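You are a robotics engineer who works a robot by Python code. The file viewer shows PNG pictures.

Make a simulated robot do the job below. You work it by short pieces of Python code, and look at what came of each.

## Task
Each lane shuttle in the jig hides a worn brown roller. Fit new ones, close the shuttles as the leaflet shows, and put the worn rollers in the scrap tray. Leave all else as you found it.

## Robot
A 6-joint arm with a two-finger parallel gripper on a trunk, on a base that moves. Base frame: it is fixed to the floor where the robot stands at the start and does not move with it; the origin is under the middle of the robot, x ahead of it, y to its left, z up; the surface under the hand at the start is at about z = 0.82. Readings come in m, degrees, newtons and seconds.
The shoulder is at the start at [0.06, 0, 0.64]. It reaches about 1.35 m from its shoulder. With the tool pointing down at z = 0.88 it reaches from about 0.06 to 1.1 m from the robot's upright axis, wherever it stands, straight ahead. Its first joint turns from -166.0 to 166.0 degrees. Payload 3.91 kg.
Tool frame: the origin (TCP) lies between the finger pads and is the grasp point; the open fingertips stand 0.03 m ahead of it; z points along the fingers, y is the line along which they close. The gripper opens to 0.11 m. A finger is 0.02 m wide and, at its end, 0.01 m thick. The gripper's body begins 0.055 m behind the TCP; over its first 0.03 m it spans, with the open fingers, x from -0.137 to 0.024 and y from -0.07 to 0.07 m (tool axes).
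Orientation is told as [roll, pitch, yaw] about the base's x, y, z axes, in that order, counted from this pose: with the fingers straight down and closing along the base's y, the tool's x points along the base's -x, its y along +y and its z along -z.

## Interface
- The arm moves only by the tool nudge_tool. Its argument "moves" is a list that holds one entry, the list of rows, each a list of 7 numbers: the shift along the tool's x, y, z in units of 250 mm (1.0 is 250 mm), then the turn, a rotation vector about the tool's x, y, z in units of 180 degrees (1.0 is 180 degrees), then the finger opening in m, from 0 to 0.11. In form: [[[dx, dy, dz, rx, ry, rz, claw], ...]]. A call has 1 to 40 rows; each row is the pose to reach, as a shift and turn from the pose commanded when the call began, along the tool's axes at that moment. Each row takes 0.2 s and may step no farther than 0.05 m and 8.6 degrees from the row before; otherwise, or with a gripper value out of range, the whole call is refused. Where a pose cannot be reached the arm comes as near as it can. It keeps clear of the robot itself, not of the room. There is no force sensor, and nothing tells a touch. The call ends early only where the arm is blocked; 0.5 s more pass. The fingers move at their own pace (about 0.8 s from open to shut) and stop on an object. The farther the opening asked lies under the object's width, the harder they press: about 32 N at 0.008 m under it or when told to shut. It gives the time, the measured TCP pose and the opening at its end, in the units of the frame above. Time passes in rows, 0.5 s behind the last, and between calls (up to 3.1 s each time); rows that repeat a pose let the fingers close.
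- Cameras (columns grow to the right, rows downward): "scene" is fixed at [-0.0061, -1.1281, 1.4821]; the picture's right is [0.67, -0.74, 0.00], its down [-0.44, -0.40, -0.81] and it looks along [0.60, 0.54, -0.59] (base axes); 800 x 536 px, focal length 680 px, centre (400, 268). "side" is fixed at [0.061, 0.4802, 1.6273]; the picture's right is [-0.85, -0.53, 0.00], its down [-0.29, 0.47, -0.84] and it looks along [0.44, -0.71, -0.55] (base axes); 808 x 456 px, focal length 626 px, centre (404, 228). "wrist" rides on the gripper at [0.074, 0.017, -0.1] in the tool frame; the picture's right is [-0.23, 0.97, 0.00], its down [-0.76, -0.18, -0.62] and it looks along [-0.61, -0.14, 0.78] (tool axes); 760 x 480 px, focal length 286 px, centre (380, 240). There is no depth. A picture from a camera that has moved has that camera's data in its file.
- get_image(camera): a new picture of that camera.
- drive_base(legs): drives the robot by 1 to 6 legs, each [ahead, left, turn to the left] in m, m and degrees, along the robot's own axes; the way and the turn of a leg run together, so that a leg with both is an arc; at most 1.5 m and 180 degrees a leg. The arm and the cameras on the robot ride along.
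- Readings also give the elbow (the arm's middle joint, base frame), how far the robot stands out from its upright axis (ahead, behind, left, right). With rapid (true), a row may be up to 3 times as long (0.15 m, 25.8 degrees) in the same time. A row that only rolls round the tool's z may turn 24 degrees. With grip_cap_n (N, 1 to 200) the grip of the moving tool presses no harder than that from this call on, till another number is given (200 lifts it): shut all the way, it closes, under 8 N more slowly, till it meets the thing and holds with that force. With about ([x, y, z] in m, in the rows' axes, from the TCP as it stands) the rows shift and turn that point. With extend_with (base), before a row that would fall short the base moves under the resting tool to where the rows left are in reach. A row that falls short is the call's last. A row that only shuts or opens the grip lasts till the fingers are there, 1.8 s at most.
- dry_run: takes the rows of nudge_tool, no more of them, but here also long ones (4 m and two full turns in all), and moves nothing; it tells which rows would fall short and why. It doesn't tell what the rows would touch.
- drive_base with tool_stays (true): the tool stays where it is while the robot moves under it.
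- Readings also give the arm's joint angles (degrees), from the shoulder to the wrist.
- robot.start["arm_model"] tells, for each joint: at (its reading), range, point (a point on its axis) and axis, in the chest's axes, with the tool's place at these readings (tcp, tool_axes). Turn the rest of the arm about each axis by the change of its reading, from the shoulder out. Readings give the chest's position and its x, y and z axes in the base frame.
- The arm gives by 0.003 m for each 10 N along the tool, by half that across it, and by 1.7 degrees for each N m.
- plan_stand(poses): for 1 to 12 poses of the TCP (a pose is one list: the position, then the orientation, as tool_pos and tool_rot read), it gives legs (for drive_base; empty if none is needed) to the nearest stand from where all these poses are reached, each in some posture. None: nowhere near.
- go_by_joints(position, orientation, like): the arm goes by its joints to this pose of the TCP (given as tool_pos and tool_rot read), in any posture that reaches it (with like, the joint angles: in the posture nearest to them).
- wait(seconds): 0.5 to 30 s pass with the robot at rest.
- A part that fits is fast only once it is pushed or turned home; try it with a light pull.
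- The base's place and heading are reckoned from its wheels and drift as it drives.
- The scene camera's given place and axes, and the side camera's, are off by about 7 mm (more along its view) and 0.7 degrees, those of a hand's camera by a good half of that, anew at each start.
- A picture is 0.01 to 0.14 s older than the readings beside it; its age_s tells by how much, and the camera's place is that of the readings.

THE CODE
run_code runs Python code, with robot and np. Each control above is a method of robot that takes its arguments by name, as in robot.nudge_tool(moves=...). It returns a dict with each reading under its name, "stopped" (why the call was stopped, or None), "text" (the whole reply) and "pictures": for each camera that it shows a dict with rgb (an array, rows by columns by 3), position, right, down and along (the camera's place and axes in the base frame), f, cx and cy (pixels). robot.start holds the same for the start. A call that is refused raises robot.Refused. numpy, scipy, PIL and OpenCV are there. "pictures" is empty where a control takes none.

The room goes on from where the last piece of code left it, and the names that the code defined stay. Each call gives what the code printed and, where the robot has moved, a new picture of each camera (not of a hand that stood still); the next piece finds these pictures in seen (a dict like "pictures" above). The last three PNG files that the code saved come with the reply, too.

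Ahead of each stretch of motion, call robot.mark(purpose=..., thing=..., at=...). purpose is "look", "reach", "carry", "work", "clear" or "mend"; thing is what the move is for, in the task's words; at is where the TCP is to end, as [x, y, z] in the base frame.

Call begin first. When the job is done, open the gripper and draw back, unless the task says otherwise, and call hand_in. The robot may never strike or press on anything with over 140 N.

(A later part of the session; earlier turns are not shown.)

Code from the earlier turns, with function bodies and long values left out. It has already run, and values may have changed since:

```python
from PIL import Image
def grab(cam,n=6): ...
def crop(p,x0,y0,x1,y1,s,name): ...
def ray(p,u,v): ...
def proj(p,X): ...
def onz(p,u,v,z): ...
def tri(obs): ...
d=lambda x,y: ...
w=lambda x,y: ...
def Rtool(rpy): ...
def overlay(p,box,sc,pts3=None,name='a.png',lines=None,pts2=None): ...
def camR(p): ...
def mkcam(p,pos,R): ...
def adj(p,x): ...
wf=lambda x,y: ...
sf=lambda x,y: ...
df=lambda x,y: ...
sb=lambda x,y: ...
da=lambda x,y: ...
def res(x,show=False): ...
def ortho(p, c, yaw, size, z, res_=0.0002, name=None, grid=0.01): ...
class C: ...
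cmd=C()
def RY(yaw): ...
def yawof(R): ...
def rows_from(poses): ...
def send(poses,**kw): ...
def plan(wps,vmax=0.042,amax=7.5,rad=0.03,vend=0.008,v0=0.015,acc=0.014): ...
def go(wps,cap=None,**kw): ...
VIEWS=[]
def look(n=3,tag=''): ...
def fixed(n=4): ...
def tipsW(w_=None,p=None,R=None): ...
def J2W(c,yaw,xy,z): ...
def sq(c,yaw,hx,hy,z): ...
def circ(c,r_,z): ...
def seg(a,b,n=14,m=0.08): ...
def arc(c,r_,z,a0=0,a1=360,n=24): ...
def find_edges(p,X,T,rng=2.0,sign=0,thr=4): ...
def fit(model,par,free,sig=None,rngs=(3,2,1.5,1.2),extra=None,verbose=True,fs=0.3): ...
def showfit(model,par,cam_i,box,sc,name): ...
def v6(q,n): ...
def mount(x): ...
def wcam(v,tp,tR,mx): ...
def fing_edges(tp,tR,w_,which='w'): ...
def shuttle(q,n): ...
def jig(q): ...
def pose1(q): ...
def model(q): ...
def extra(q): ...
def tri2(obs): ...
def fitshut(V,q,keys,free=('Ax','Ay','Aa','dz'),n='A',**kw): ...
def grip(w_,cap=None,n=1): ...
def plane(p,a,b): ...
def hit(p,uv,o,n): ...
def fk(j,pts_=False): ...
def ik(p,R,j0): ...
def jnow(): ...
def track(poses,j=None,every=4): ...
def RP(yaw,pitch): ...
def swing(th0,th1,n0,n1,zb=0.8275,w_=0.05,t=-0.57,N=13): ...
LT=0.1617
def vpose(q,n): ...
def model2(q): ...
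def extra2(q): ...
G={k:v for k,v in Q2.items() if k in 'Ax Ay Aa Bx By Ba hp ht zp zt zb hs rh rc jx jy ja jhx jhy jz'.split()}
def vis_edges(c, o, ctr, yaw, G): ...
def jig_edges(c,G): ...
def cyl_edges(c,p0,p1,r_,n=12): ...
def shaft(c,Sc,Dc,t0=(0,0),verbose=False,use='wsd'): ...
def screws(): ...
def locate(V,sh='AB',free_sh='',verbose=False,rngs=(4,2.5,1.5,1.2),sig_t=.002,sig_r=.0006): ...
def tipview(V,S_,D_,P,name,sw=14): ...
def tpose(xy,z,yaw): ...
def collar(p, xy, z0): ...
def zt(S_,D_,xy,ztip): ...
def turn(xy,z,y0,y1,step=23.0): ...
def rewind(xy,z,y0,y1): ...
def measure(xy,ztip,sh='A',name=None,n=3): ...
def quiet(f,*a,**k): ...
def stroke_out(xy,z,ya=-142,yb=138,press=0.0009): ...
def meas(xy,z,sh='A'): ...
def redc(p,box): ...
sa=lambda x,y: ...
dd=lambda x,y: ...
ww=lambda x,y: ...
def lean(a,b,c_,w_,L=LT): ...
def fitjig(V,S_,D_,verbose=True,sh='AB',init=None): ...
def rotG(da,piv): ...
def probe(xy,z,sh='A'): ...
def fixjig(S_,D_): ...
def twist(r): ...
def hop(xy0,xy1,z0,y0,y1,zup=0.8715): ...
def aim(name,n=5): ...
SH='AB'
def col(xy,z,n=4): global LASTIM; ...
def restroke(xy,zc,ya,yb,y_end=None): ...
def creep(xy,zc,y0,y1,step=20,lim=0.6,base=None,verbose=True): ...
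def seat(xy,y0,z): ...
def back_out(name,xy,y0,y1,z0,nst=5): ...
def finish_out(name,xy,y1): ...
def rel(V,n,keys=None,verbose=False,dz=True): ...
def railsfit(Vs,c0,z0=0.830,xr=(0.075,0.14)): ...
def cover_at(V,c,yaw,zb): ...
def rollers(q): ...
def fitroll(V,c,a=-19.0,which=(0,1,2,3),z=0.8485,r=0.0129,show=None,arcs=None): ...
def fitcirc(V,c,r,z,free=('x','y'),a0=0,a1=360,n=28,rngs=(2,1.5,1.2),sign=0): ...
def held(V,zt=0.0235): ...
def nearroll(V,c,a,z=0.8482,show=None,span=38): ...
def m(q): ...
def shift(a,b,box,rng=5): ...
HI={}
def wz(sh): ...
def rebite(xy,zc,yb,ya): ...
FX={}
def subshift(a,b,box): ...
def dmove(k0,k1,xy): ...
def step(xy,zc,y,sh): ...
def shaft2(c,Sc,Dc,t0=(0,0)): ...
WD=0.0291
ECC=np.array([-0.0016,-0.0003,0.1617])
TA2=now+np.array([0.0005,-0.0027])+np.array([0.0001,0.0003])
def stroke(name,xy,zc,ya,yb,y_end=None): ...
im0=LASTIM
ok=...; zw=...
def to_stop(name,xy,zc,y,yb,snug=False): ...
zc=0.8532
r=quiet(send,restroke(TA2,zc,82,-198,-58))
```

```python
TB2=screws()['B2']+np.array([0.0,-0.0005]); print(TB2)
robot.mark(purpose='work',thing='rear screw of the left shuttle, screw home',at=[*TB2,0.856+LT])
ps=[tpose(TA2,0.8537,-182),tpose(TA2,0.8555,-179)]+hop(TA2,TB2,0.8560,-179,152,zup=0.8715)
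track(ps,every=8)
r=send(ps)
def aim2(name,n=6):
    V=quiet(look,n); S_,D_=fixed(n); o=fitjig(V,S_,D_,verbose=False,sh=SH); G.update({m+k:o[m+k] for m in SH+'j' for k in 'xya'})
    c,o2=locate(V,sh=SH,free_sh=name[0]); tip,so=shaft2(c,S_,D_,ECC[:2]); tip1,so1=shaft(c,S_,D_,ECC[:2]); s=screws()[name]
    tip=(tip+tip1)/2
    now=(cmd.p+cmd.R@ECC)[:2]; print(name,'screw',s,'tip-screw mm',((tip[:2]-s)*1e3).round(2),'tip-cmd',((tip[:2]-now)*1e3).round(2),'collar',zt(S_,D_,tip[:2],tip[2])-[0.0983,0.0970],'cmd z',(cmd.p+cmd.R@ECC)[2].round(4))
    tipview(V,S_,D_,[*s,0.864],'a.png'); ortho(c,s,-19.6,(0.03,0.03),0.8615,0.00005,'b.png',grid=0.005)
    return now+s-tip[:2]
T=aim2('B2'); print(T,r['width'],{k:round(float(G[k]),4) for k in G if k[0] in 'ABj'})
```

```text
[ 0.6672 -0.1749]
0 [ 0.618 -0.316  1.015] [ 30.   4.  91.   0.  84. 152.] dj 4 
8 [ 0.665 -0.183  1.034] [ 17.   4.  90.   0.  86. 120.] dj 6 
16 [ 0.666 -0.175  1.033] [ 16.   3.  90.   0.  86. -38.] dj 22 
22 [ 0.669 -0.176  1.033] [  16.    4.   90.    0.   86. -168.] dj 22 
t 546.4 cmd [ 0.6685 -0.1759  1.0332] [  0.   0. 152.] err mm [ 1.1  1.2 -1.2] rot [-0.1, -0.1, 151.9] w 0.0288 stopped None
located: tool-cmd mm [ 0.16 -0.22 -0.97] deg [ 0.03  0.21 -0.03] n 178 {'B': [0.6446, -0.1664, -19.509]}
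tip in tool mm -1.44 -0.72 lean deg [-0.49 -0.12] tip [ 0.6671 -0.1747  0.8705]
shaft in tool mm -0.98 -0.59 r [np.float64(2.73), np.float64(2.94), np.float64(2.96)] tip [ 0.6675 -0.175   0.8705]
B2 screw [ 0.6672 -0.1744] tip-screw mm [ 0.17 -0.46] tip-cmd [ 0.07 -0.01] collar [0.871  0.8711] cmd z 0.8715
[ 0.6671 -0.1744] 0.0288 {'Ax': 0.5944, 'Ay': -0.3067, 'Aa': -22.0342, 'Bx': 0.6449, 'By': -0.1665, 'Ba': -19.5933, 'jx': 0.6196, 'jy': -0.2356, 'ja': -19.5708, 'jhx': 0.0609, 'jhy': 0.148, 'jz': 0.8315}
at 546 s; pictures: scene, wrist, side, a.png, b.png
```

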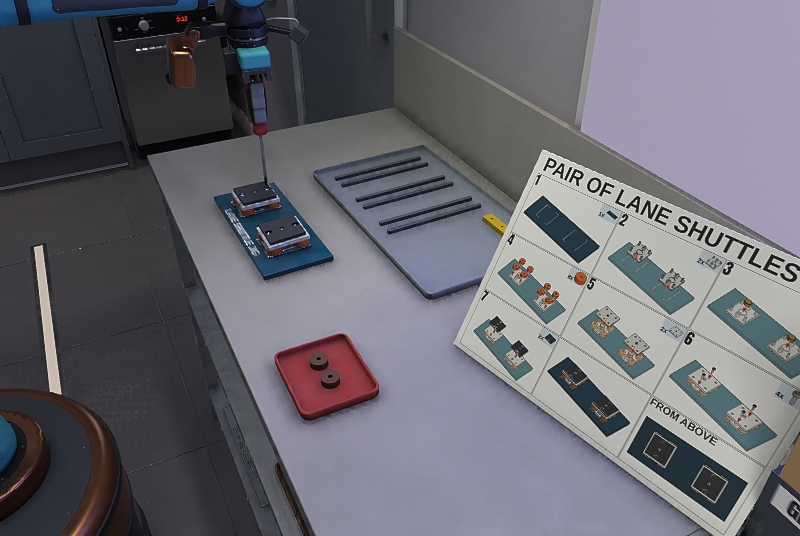

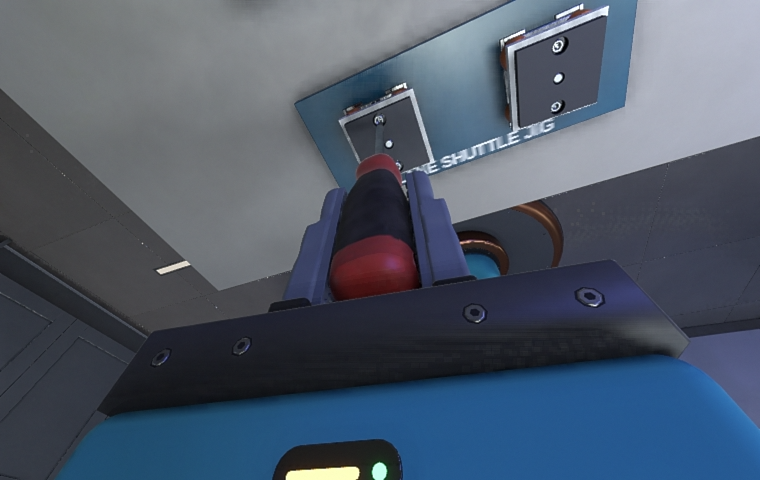

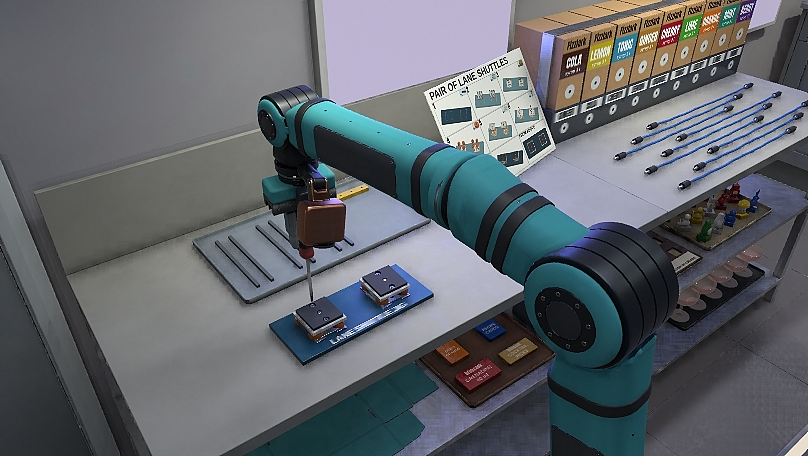

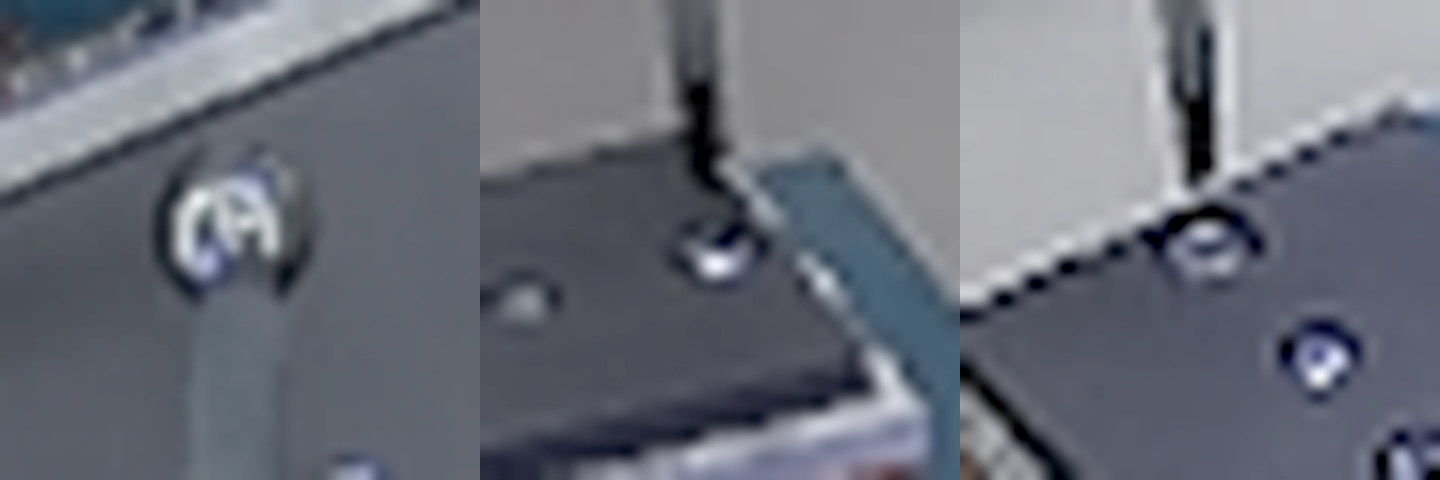

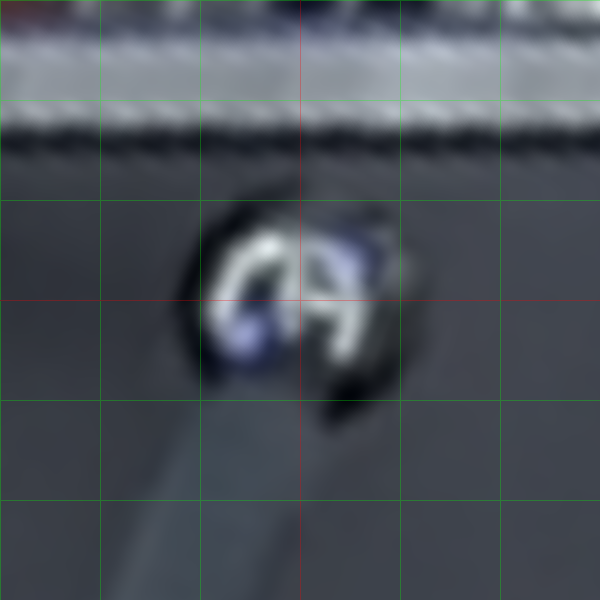

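```python
WD=0.0288; ECC=np.array([-0.0015,-0.0004,0.1617])
TB2=np.array([0.6672,-0.1743])
def run_in(name,xy,y0,y1,zc0,n=4):
    r=quiet(send,[tpose(xy,0.8675,y0),tpose(xy,0.8635,y0),tpose(xy,0.8600,y0),tpose(xy,zc0,y0),tpose(xy,zc0,y0-10),tpose(xy,zc0,y0-30)])
    V=quiet(look,3); S_,D_=fixed(3); c,o=quiet(locate,V,free_sh=name[0]); tip,so=quiet(shaft,c,S_,D_,ECC[:2]); e=tip[:2]-screws()[name]
    print('set in: tip-screw',(e*1e3).round(2),'z %.5f'%tip[2],'twist %.1f'%twist(r)); tipview(V,S_,D_,[*xy,0.863],'b.png')
    if np.linalg.norm(e)>0.0015 or tip[2]>0.8615 or twist(r)>0.6: return False
    y,ok=creep(xy,zc0,y0-30,y0-76,step=23)
    if not ok: return False
    r=quiet(send,turn(xy,zc0,y,y1)); z,ok=col(xy,0.8585); HI[name]=[z]
    c,o=quiet(locate,VIEWS[-1],free_sh=name[0]); zw=(c['ap']+c['aR']@ECC)[2]; print('   wrist z %.5f tool-cmd'%zw,(v6(o,'t')[:3]*1e3).round(2),'readz %.1f'%((r['tool_pos'][2]-cmd.p[2])*1e3))
    zs=[(z+zw)/2]
    for i in range(n):
        if not ok: return False
        zw,ok=stroke(name,xy,zc0-0.00053*(i+1),y1+280,y1); zs.append((zw+HI[name][-1])/2)
        if len(zs)>=3 and zs[-3]-zs[-1]<0.0005: print('not sinking'); return False
    print(np.round(zs,5)); return ok
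ok=run_in('B2',TB2,152,-184,0.8571); print(ok)
Image.fromarray(LASTIM).save('a.png')
```

```text
set in: tip-screw [-2.41  1.88] z 0.85906 twist 0.1
False
at 548 s; pictures: scene, wrist, side, b.png, a.png
```

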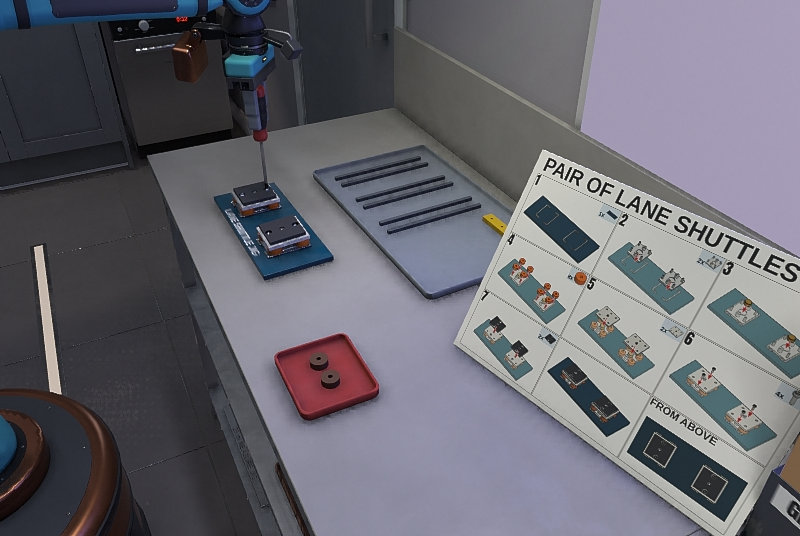

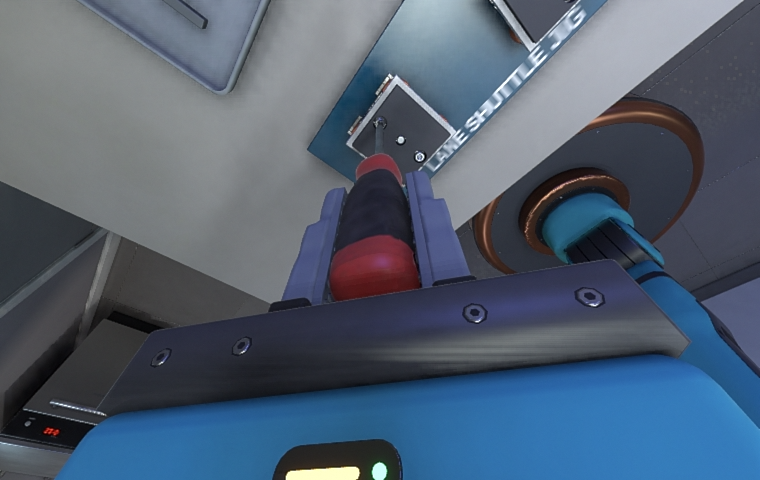

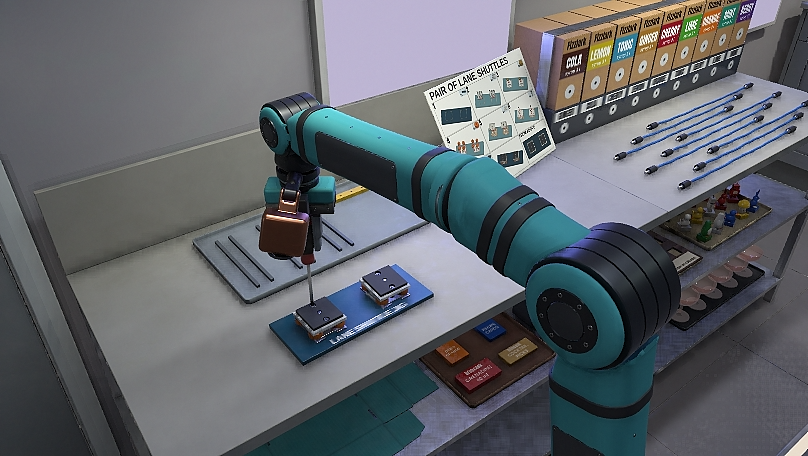

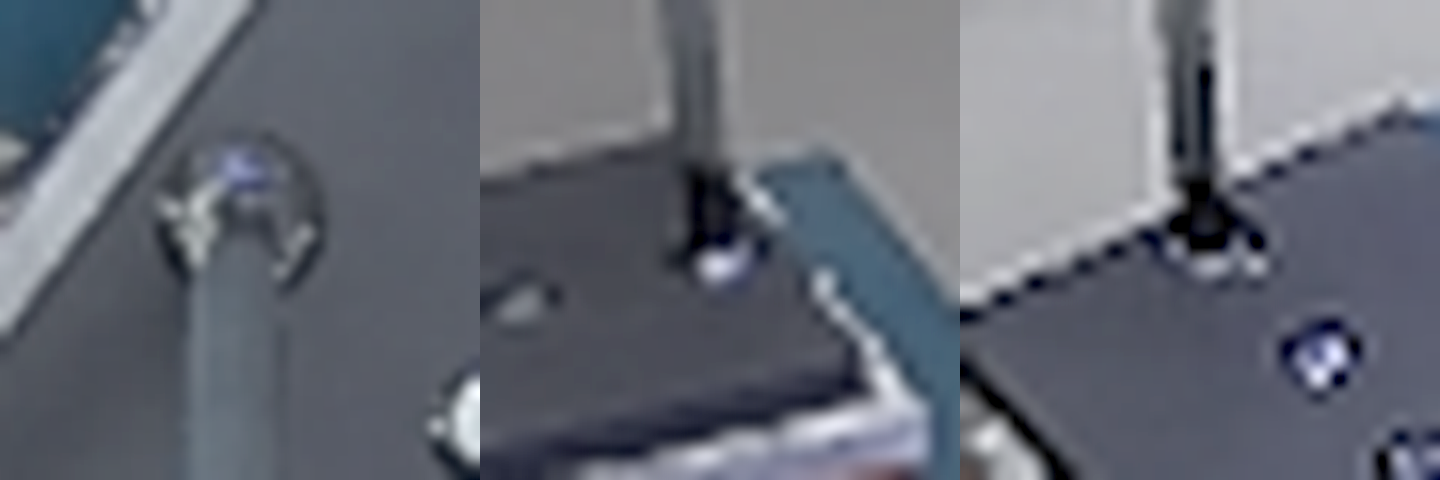

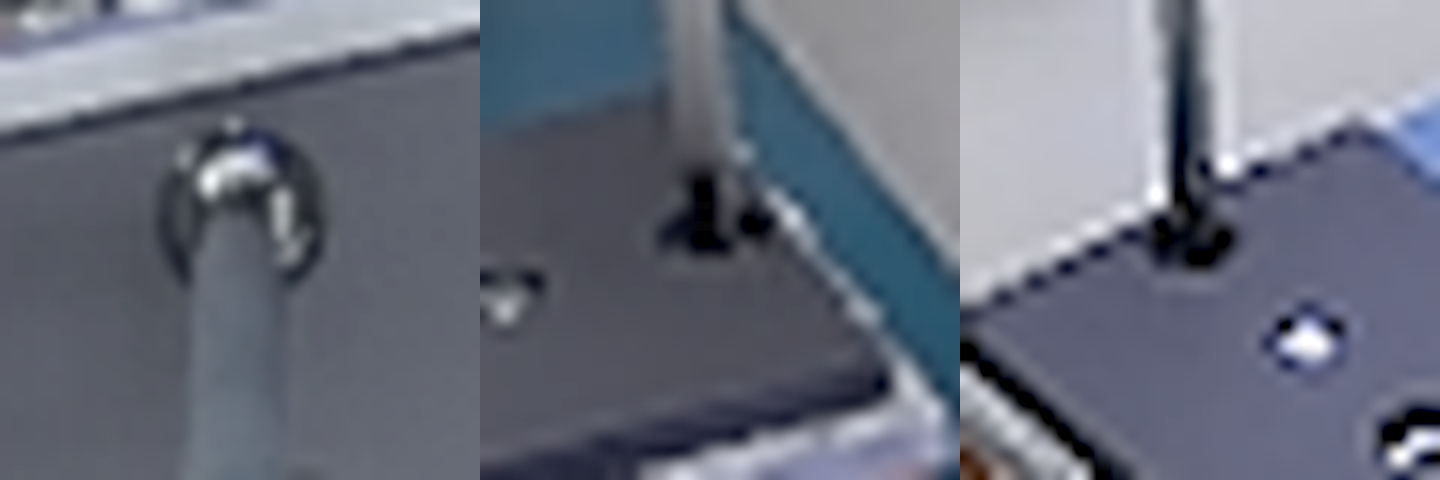

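```python
V=look(6); S_,D_=fixed(8); c,o=locate(V,free_sh='B'); tip,so=shaft(c,S_,D_,ECC[:2]); tip2,so2=shaft2(c,S_,D_,ECC[:2]); print(screws()['B2'],c['ap']+c['aR']@ECC)
u,v=proj(S_,tip).astype(int); showfit(so['_m'],so,S_,(u-20,v-60,u+20,v+15),12,'b.png')
u,v=proj(D_,tip).astype(int); showfit(so['_m'],so,D_,(u-20,v-60,u+20,v+15),12,'c.png')
overlay(c,(360,100,400,150),20,np.array([np.r_[screws()['B2'],0.8615]]),'a.png')
```

```text
cam given in cmd tool frame [ 0.0725  0.0178 -0.1032] [ 0.24 -0.08 -0.19]
located: tool-cmd mm [-2.93  1.4   2.  ] deg [0.01 0.02 1.66] n 98 {'B': [0.6417, -0.1657, -18.4637]}
shaft in tool mm -1.48 -1.0 r [np.float64(2.62), np.float64(0.01), np.float64(2.93)] tip [ 0.6647 -0.1726  0.8591]
tip in tool mm -2.17 -0.93 lean deg [-0.72  0.2 ] tip [ 0.6642 -0.172   0.8591]
[ 0.6672 -0.1744] [ 0.6642 -0.1729  0.8591]
at 548 s; pictures: b.png, c.png, a.png
```

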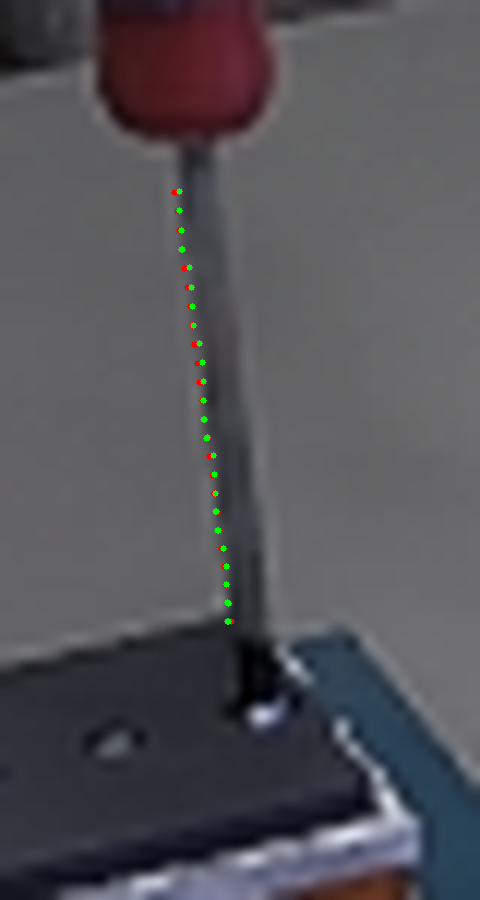

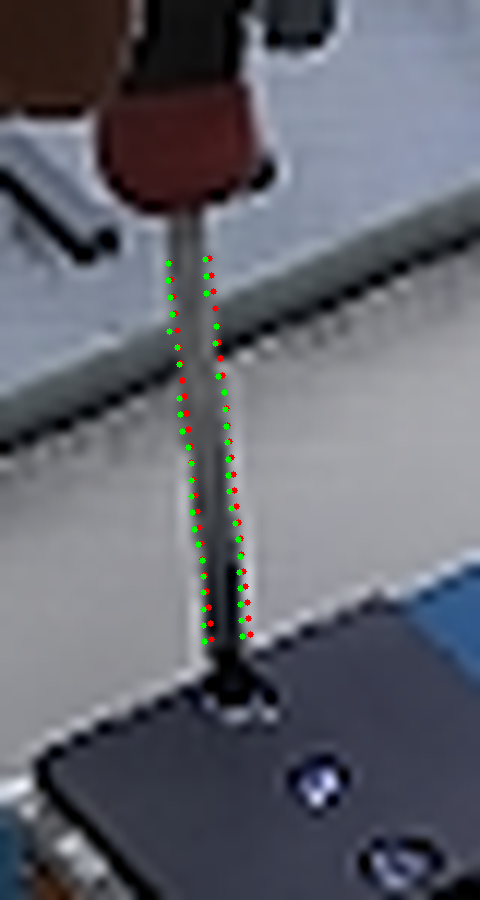

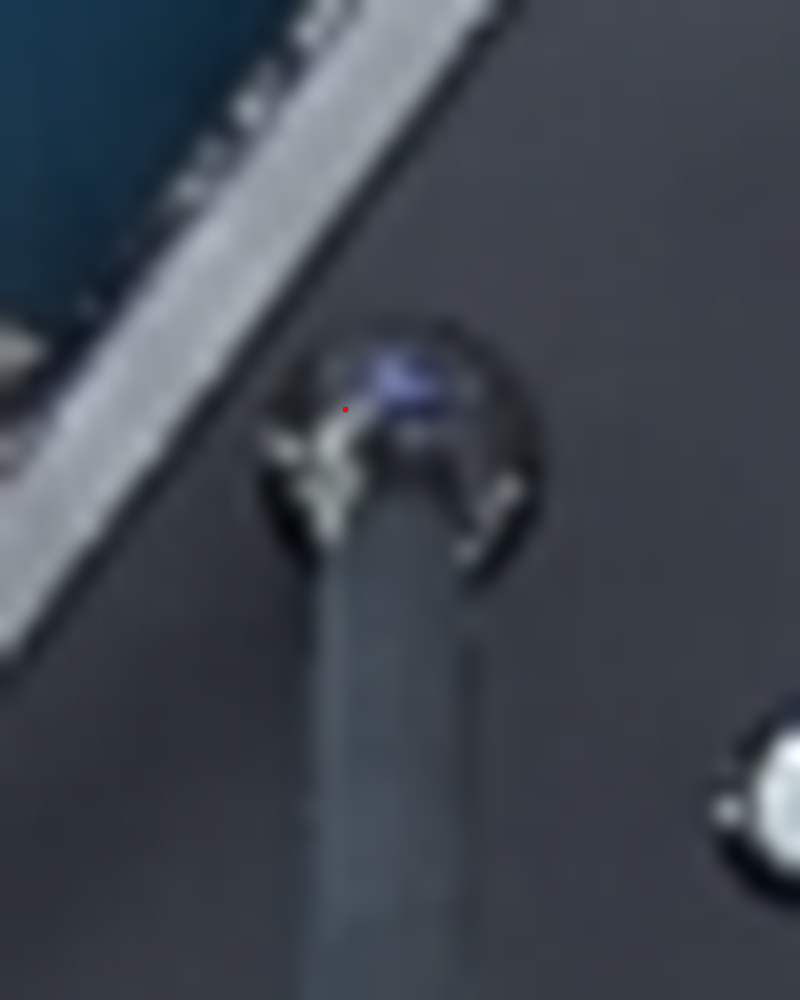

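```python
def run_in2(name,xy,y,y1,zc0,n=4):
    y,ok=creep(xy,zc0,y,y-46,step=23)
    if not ok: return False
    r=quiet(send,turn(xy,zc0,y,y1)); z,ok=col(xy,0.8585); HI[name]=[z]
    c,o=quiet(locate,VIEWS[-1],free_sh=name[0]); zw=(c['ap']+c['aR']@ECC)[2]; print('   wrist z %.5f tool-cmd'%zw,(v6(o,'t')[:3]*1e3).round(2),'readz %.1f'%((r['tool_pos'][2]-cmd.p[2])*1e3))
    zs=[(z+zw)/2]
    for i in range(n):
        if not ok: return False
        zw,ok=stroke(name,xy,zc0-0.00053*(i+1),y1+280,y1); zs.append((zw+HI[name][-1])/2)
        if len(zs)>=3 and zs[-3]-zs[-1]<0.0005: print('not sinking'); return False
    print(np.round(zs,5)); return ok
ok=run_in2('B2',TB2,122,-184,0.8569); print(ok)
Image.fromarray(LASTIM).save('a.png')
```

```text
[(99, np.float64(-0.1)), (76, np.float64(0.2))]
t 553.0 yaw 176 twist -0.0 collar 0.85880 cmd 0.8569 jig -19.62 w 0.0288 None
   wrist z 0.85849 tool-cmd [0.13 0.44 1.59] readz 2.3
t 559.6 yaw 176 twist -0.0 collar 0.85810 cmd 0.8564 jig -19.63 w 0.0288 None
   wrist z 0.85790 tool-cmd [0.5  0.42 1.52] cam twist 0.27 shuttle -19.83 readz 2.1
t 566.1 yaw 176 twist 0.2 collar 0.85785 cmd 0.8558 jig -19.63 w 0.0288 None
   wrist z 0.85756 tool-cmd [0.92 0.33 1.72] cam twist 0.53 shuttle -19.92 readz 3.0
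t 572.8 yaw 176 twist 0.2 collar 0.85720 cmd 0.8553 jig -19.63 w 0.0288 None
   wrist z 0.85716 tool-cmd [0.73 0.71 1.84] cam twist 0.46 shuttle -20.00 readz 1.1
t 579.4 yaw 176 twist -0.0 collar 0.85665 cmd 0.8548 jig -19.62 w 0.0288 None
   wrist z 0.85652 tool-cmd [0.44 0.63 1.74] cam twist 0.35 shuttle -19.89 readz 1.1
[0.8587 0.858  0.8577 0.8572 0.8566]
True
at 579 s; pictures: scene, wrist, side, a.png
```

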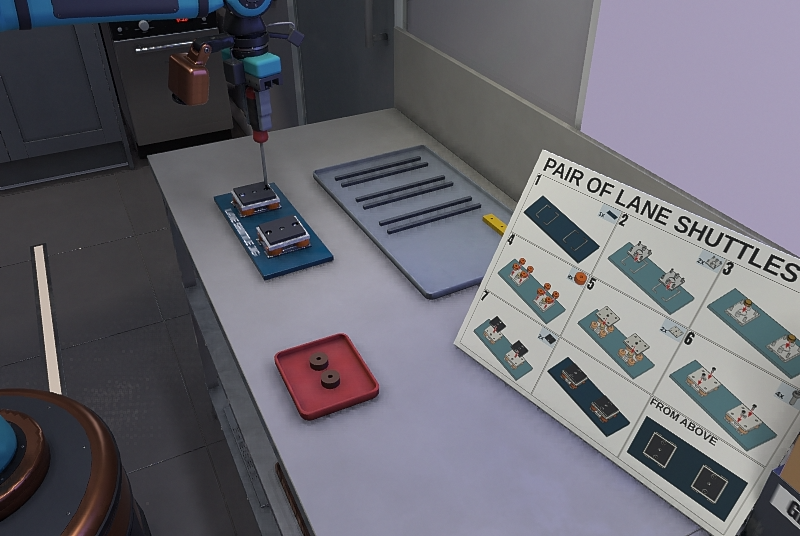

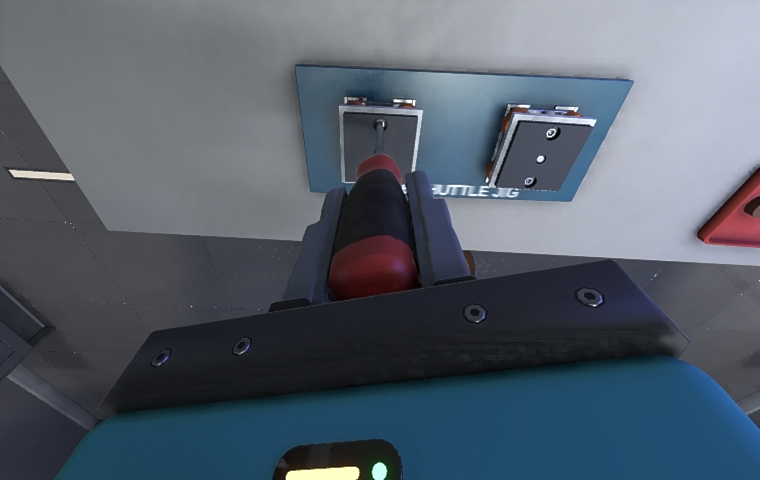

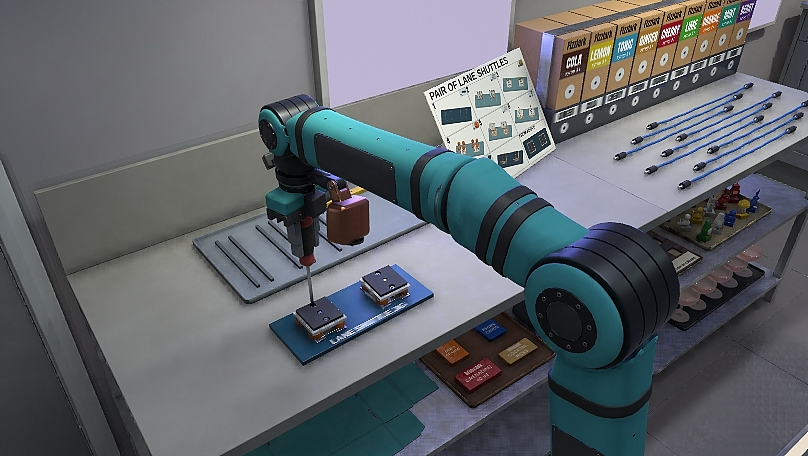

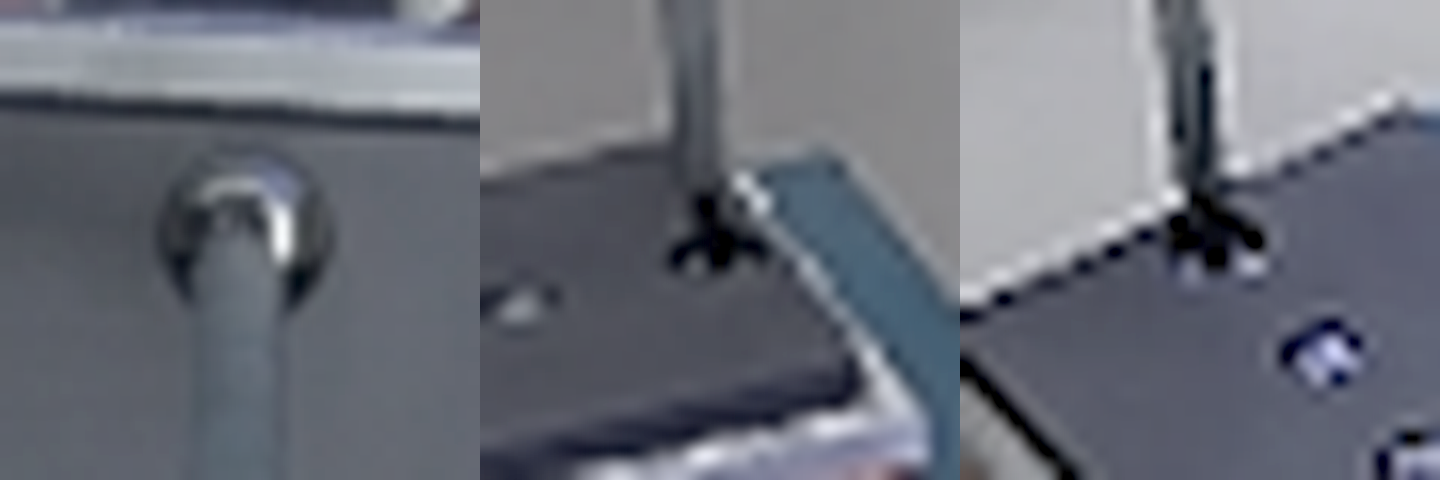

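```python
zc=0.8538
r=quiet(send,restroke(TB2,zc,96,-184,-54)); print(twist(r))
y,home,snug=to_stop('B2',TB2,zc,-54,-184,True)
step(TB2,zc,None,'B')
```

```text
0.19999999999998863
stop [(-64, 0.3), (-74, 0.2), (-84, 0.3), (-94, 0.5), (-104, 0.6), (-114, 0.6), (-124, 0.5), (-134, 0.5), (-144, 0.7), (-154, 0.4), (-164, 0.4), (-174, 0.9)] 0.0288
yaw -174 read twist 0.9 cam twist 1.16 z 0.85630 collar 0.85660 readz 2.5 shuttle -21.61 jig -19.62 w 0.0288
at 594 s; pictures: scene, wrist, side
```

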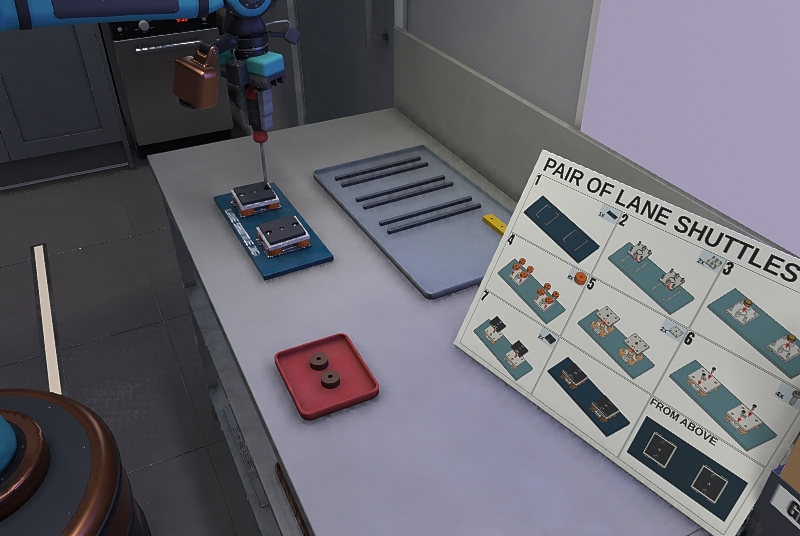

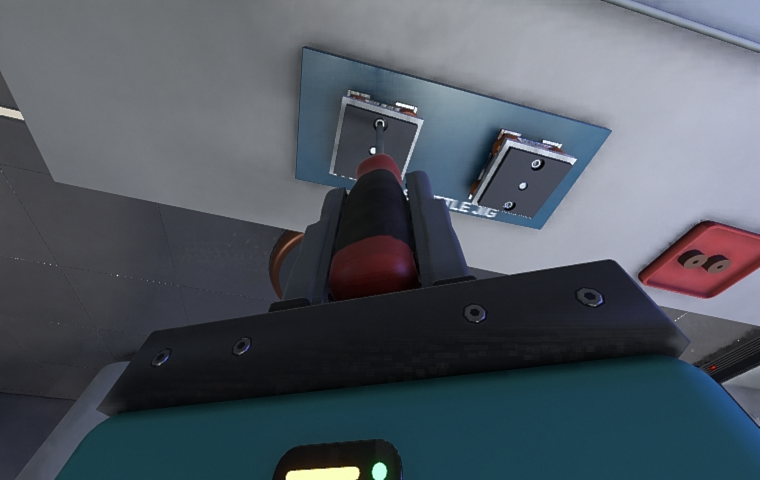

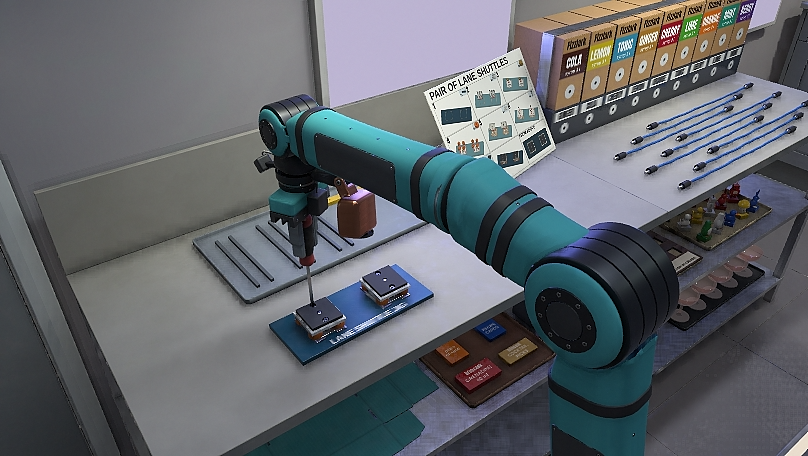

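```python
tw,r=step(TB2,zc,-178,'B')
if tw<1.15: tw,r=step(TB2,zc,-183,'B')
```

```text
yaw -178 read twist 1.6 cam twist 2.09 z 0.85626 collar 0.85665 readz 2.5 shuttle -21.50 jig -19.64 w 0.0288
at 595 s; pictures: scene, wrist, side
```

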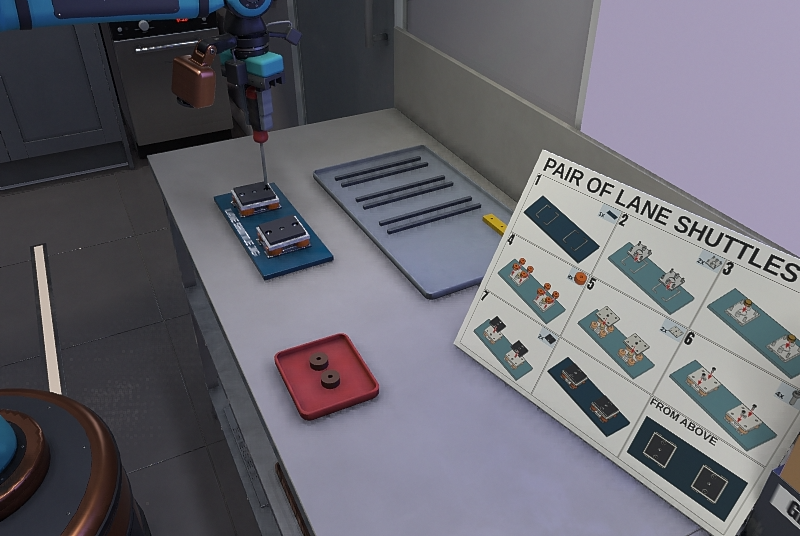

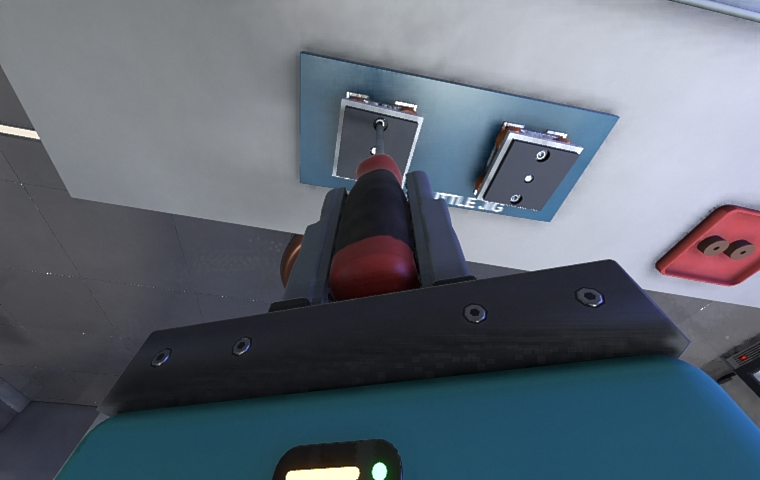

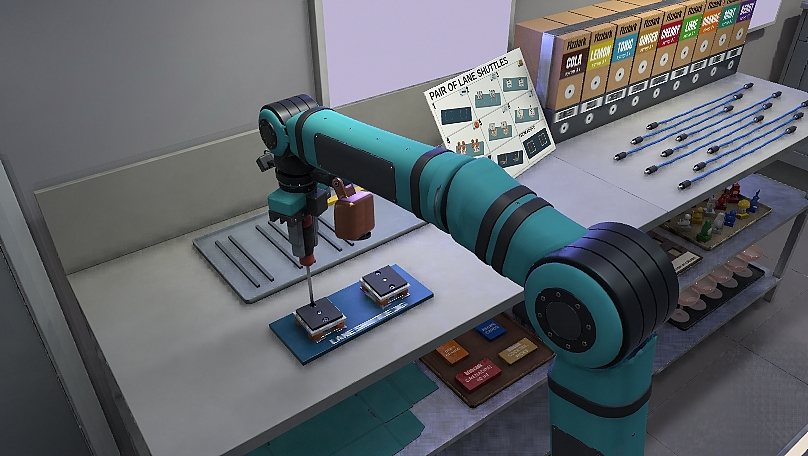

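```python
c,o=quiet(locate,VIEWS[-1],free_sh='B'); G.update({k:o[k] for k in('Bx','By','Ba')})
TB1=screws()['B1']+np.array([0.0004,-0.0003]); print(TB1)
robot.mark(purpose='work',thing='front screw of the left shuttle, screw home',at=[*TB1,0.856+LT])
ps=[tpose(TB2,0.8543,-172),tpose(TB2,0.8558,-170)]+hop(TB2,TB1,0.8560,-170,152,zup=0.8715)
r=send(ps)
T=aim2('B1'); print(T,r['width'],{k:round(float(G[k]),4) for k in G if k[0] in 'ABj'})
```

```text
[ 0.6198 -0.1555]
t 599.3 cmd [ 0.621  -0.1566  1.0332] [  0.   0. 152.] err mm [ 0.5  1.7 -0. ] rot [0.0, -0.2, 151.7] w 0.0288 stopped None
located: tool-cmd mm [ 0.35 -0.67 -1.54] deg [-0.01  0.03 -0.25] n 212 {'B': [0.6445, -0.1661, -21.609]}
tip in tool mm -1.52 -0.5 lean deg [-0.68 -0.02] tip [ 0.6201 -0.1561  0.87  ]
shaft in tool mm -0.86 -0.44 r [np.float64(2.7), np.float64(2.97), np.float64(2.87)] tip [ 0.6207 -0.1565  0.87  ]
B1 screw [ 0.6226 -0.1574] tip-screw mm [-2.17  1.07] tip-cmd [ 0.58 -0.8 ] collar [0.8709 0.8701] cmd z 0.8715
[ 0.622  -0.1566] 0.0288 {'Ax': 0.5946, 'Ay': -0.3065, 'Aa': -21.3139, 'Bx': 0.6445, 'By': -0.1661, 'Ba': -21.633, 'jx': 0.6194, 'jy': -0.2357, 'ja': -19.6467, 'jhx': 0.0609, 'jhy': 0.148, 'jz': 0.8315}
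at 599 s; pictures: scene, wrist, side, a.png, b.png
```

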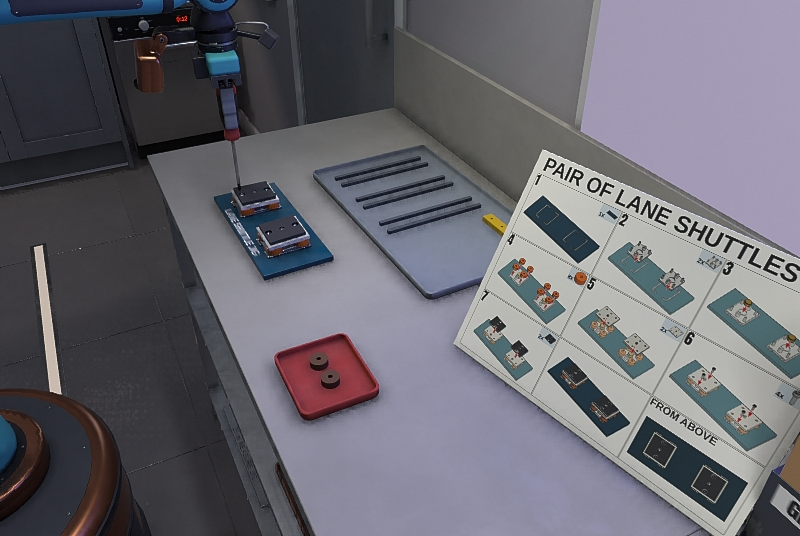

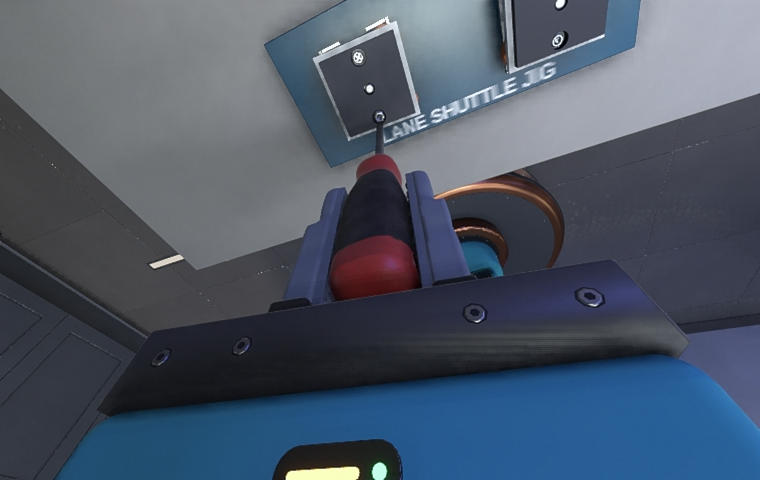

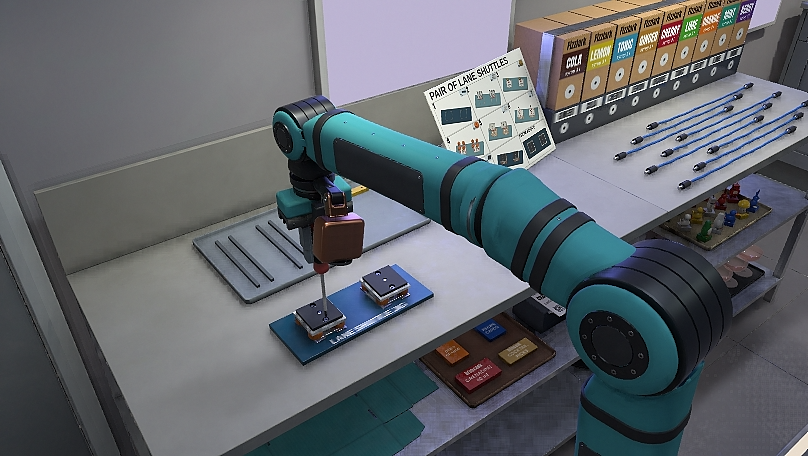

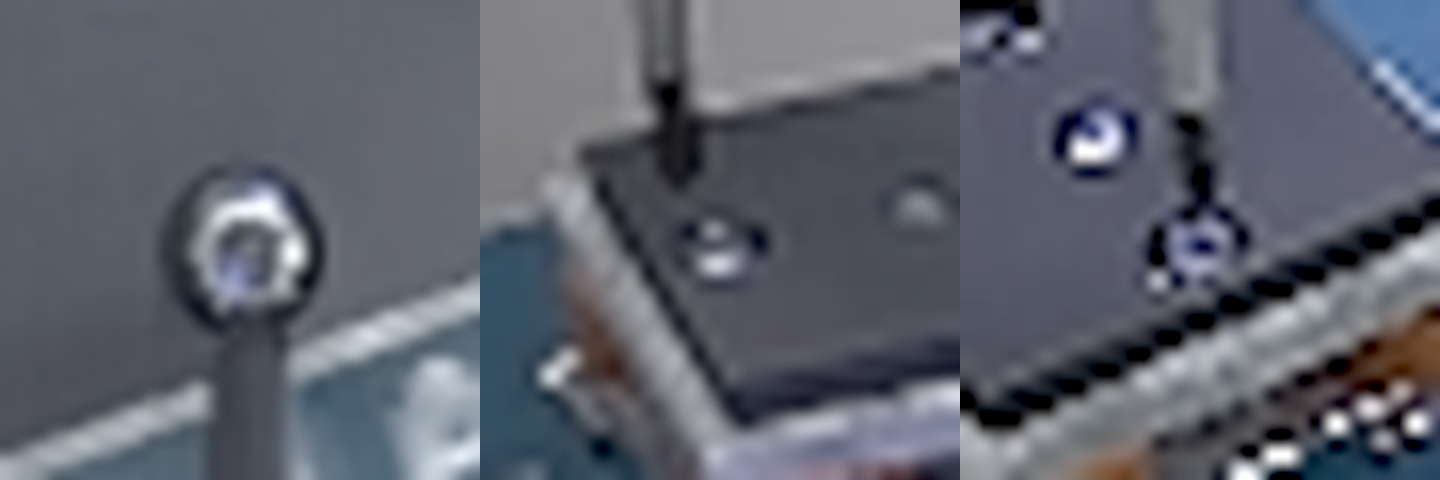

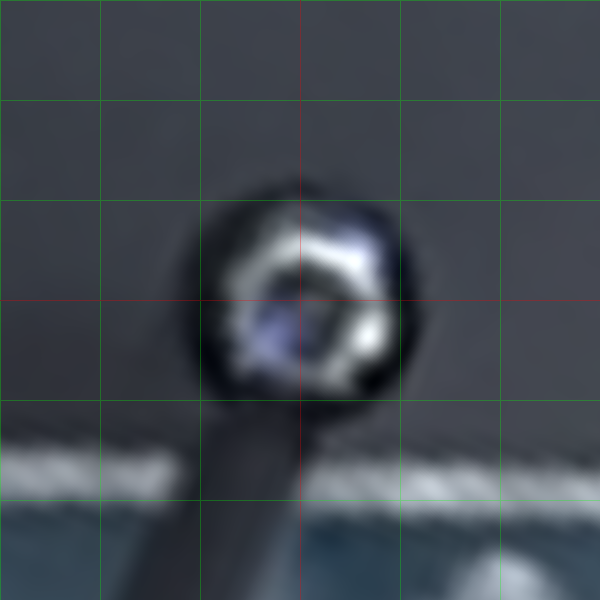

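```python
TB1=np.array([0.6221,-0.1568]); zc0=0.8572; y0=152
r=quiet(send,[tpose(TB1,0.8675,y0),tpose(TB1,0.8635,y0),tpose(TB1,0.8600,y0),tpose(TB1,zc0,y0)])
V=quiet(look,3); S_,D_=fixed(3); c,o=locate(V,free_sh='B'); tip=c['ap']+c['aR']@ECC
s=J2W((o['Bx'],o['By']),o['Ba'],[-G['hs'],0],0)[0,:2]; e=tip[:2]-s
print('set in: tip-screw',(e*1e3).round(2),'z %.5f'%tip[2]); tipview(V,S_,D_,[*s,0.863],'b.png')
if np.linalg.norm(e)<0.0014 and tip[2]<0.8615:
    y,ok=creep(TB1,zc0,152,129,step=23)
    if ok: ok=run_in2('B1',TB1,129,-184,zc0); print(ok)
    Image.fromarray(LASTIM).save('a.png')
```

```text
located: tool-cmd mm [ 0.33 -0.81  2.59] deg [-0.02  0.02  0.22] n 214 {'B': [0.6446, -0.1661, -21.5727]}
set in: tip-screw [-0.26 -0.27] z 0.85979
[(129, np.float64(0.2))]
[(106, np.float64(0.3)), (83, np.float64(0.2))]
t 606.2 yaw 176 twist -0.1 collar 0.85880 cmd 0.8572 jig -19.64 w 0.0288 None
   wrist z 0.85890 tool-cmd [1.27 0.47 1.7 ] readz 2.4
t 612.8 yaw 176 twist -0.0 collar 0.85810 cmd 0.8567 jig -19.66 w 0.0288 None
   wrist z 0.85828 tool-cmd [1.61 0.18 1.6 ] cam twist -0.00 shuttle -21.31 readz 1.8
t 619.3 yaw 176 twist 0.1 collar 0.85760 cmd 0.8561 jig -19.64 w 0.0288 None
   wrist z 0.85763 tool-cmd [ 1.68 -0.37  1.48] cam twist 0.04 shuttle -21.21 readz 2.0
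t 626.1 yaw 176 twist -0.2 collar 0.85705 cmd 0.8556 jig -19.63 w 0.0288 None
   wrist z 0.85697 tool-cmd [1.36 0.09 1.36] cam twist -0.13 shuttle -21.43 readz 1.9
t 632.7 yaw 176 twist 0.2 collar 0.85670 cmd 0.8551 jig -19.63 w 0.0288 None
   wrist z 0.85649 tool-cmd [ 1.87 -0.13  1.4 ] cam twist 0.15 shuttle -21.31 readz 1.9
[0.8589 0.8582 0.8576 0.857  0.8566]
True
at 633 s; pictures: scene, wrist, side, b.png, a.png
```

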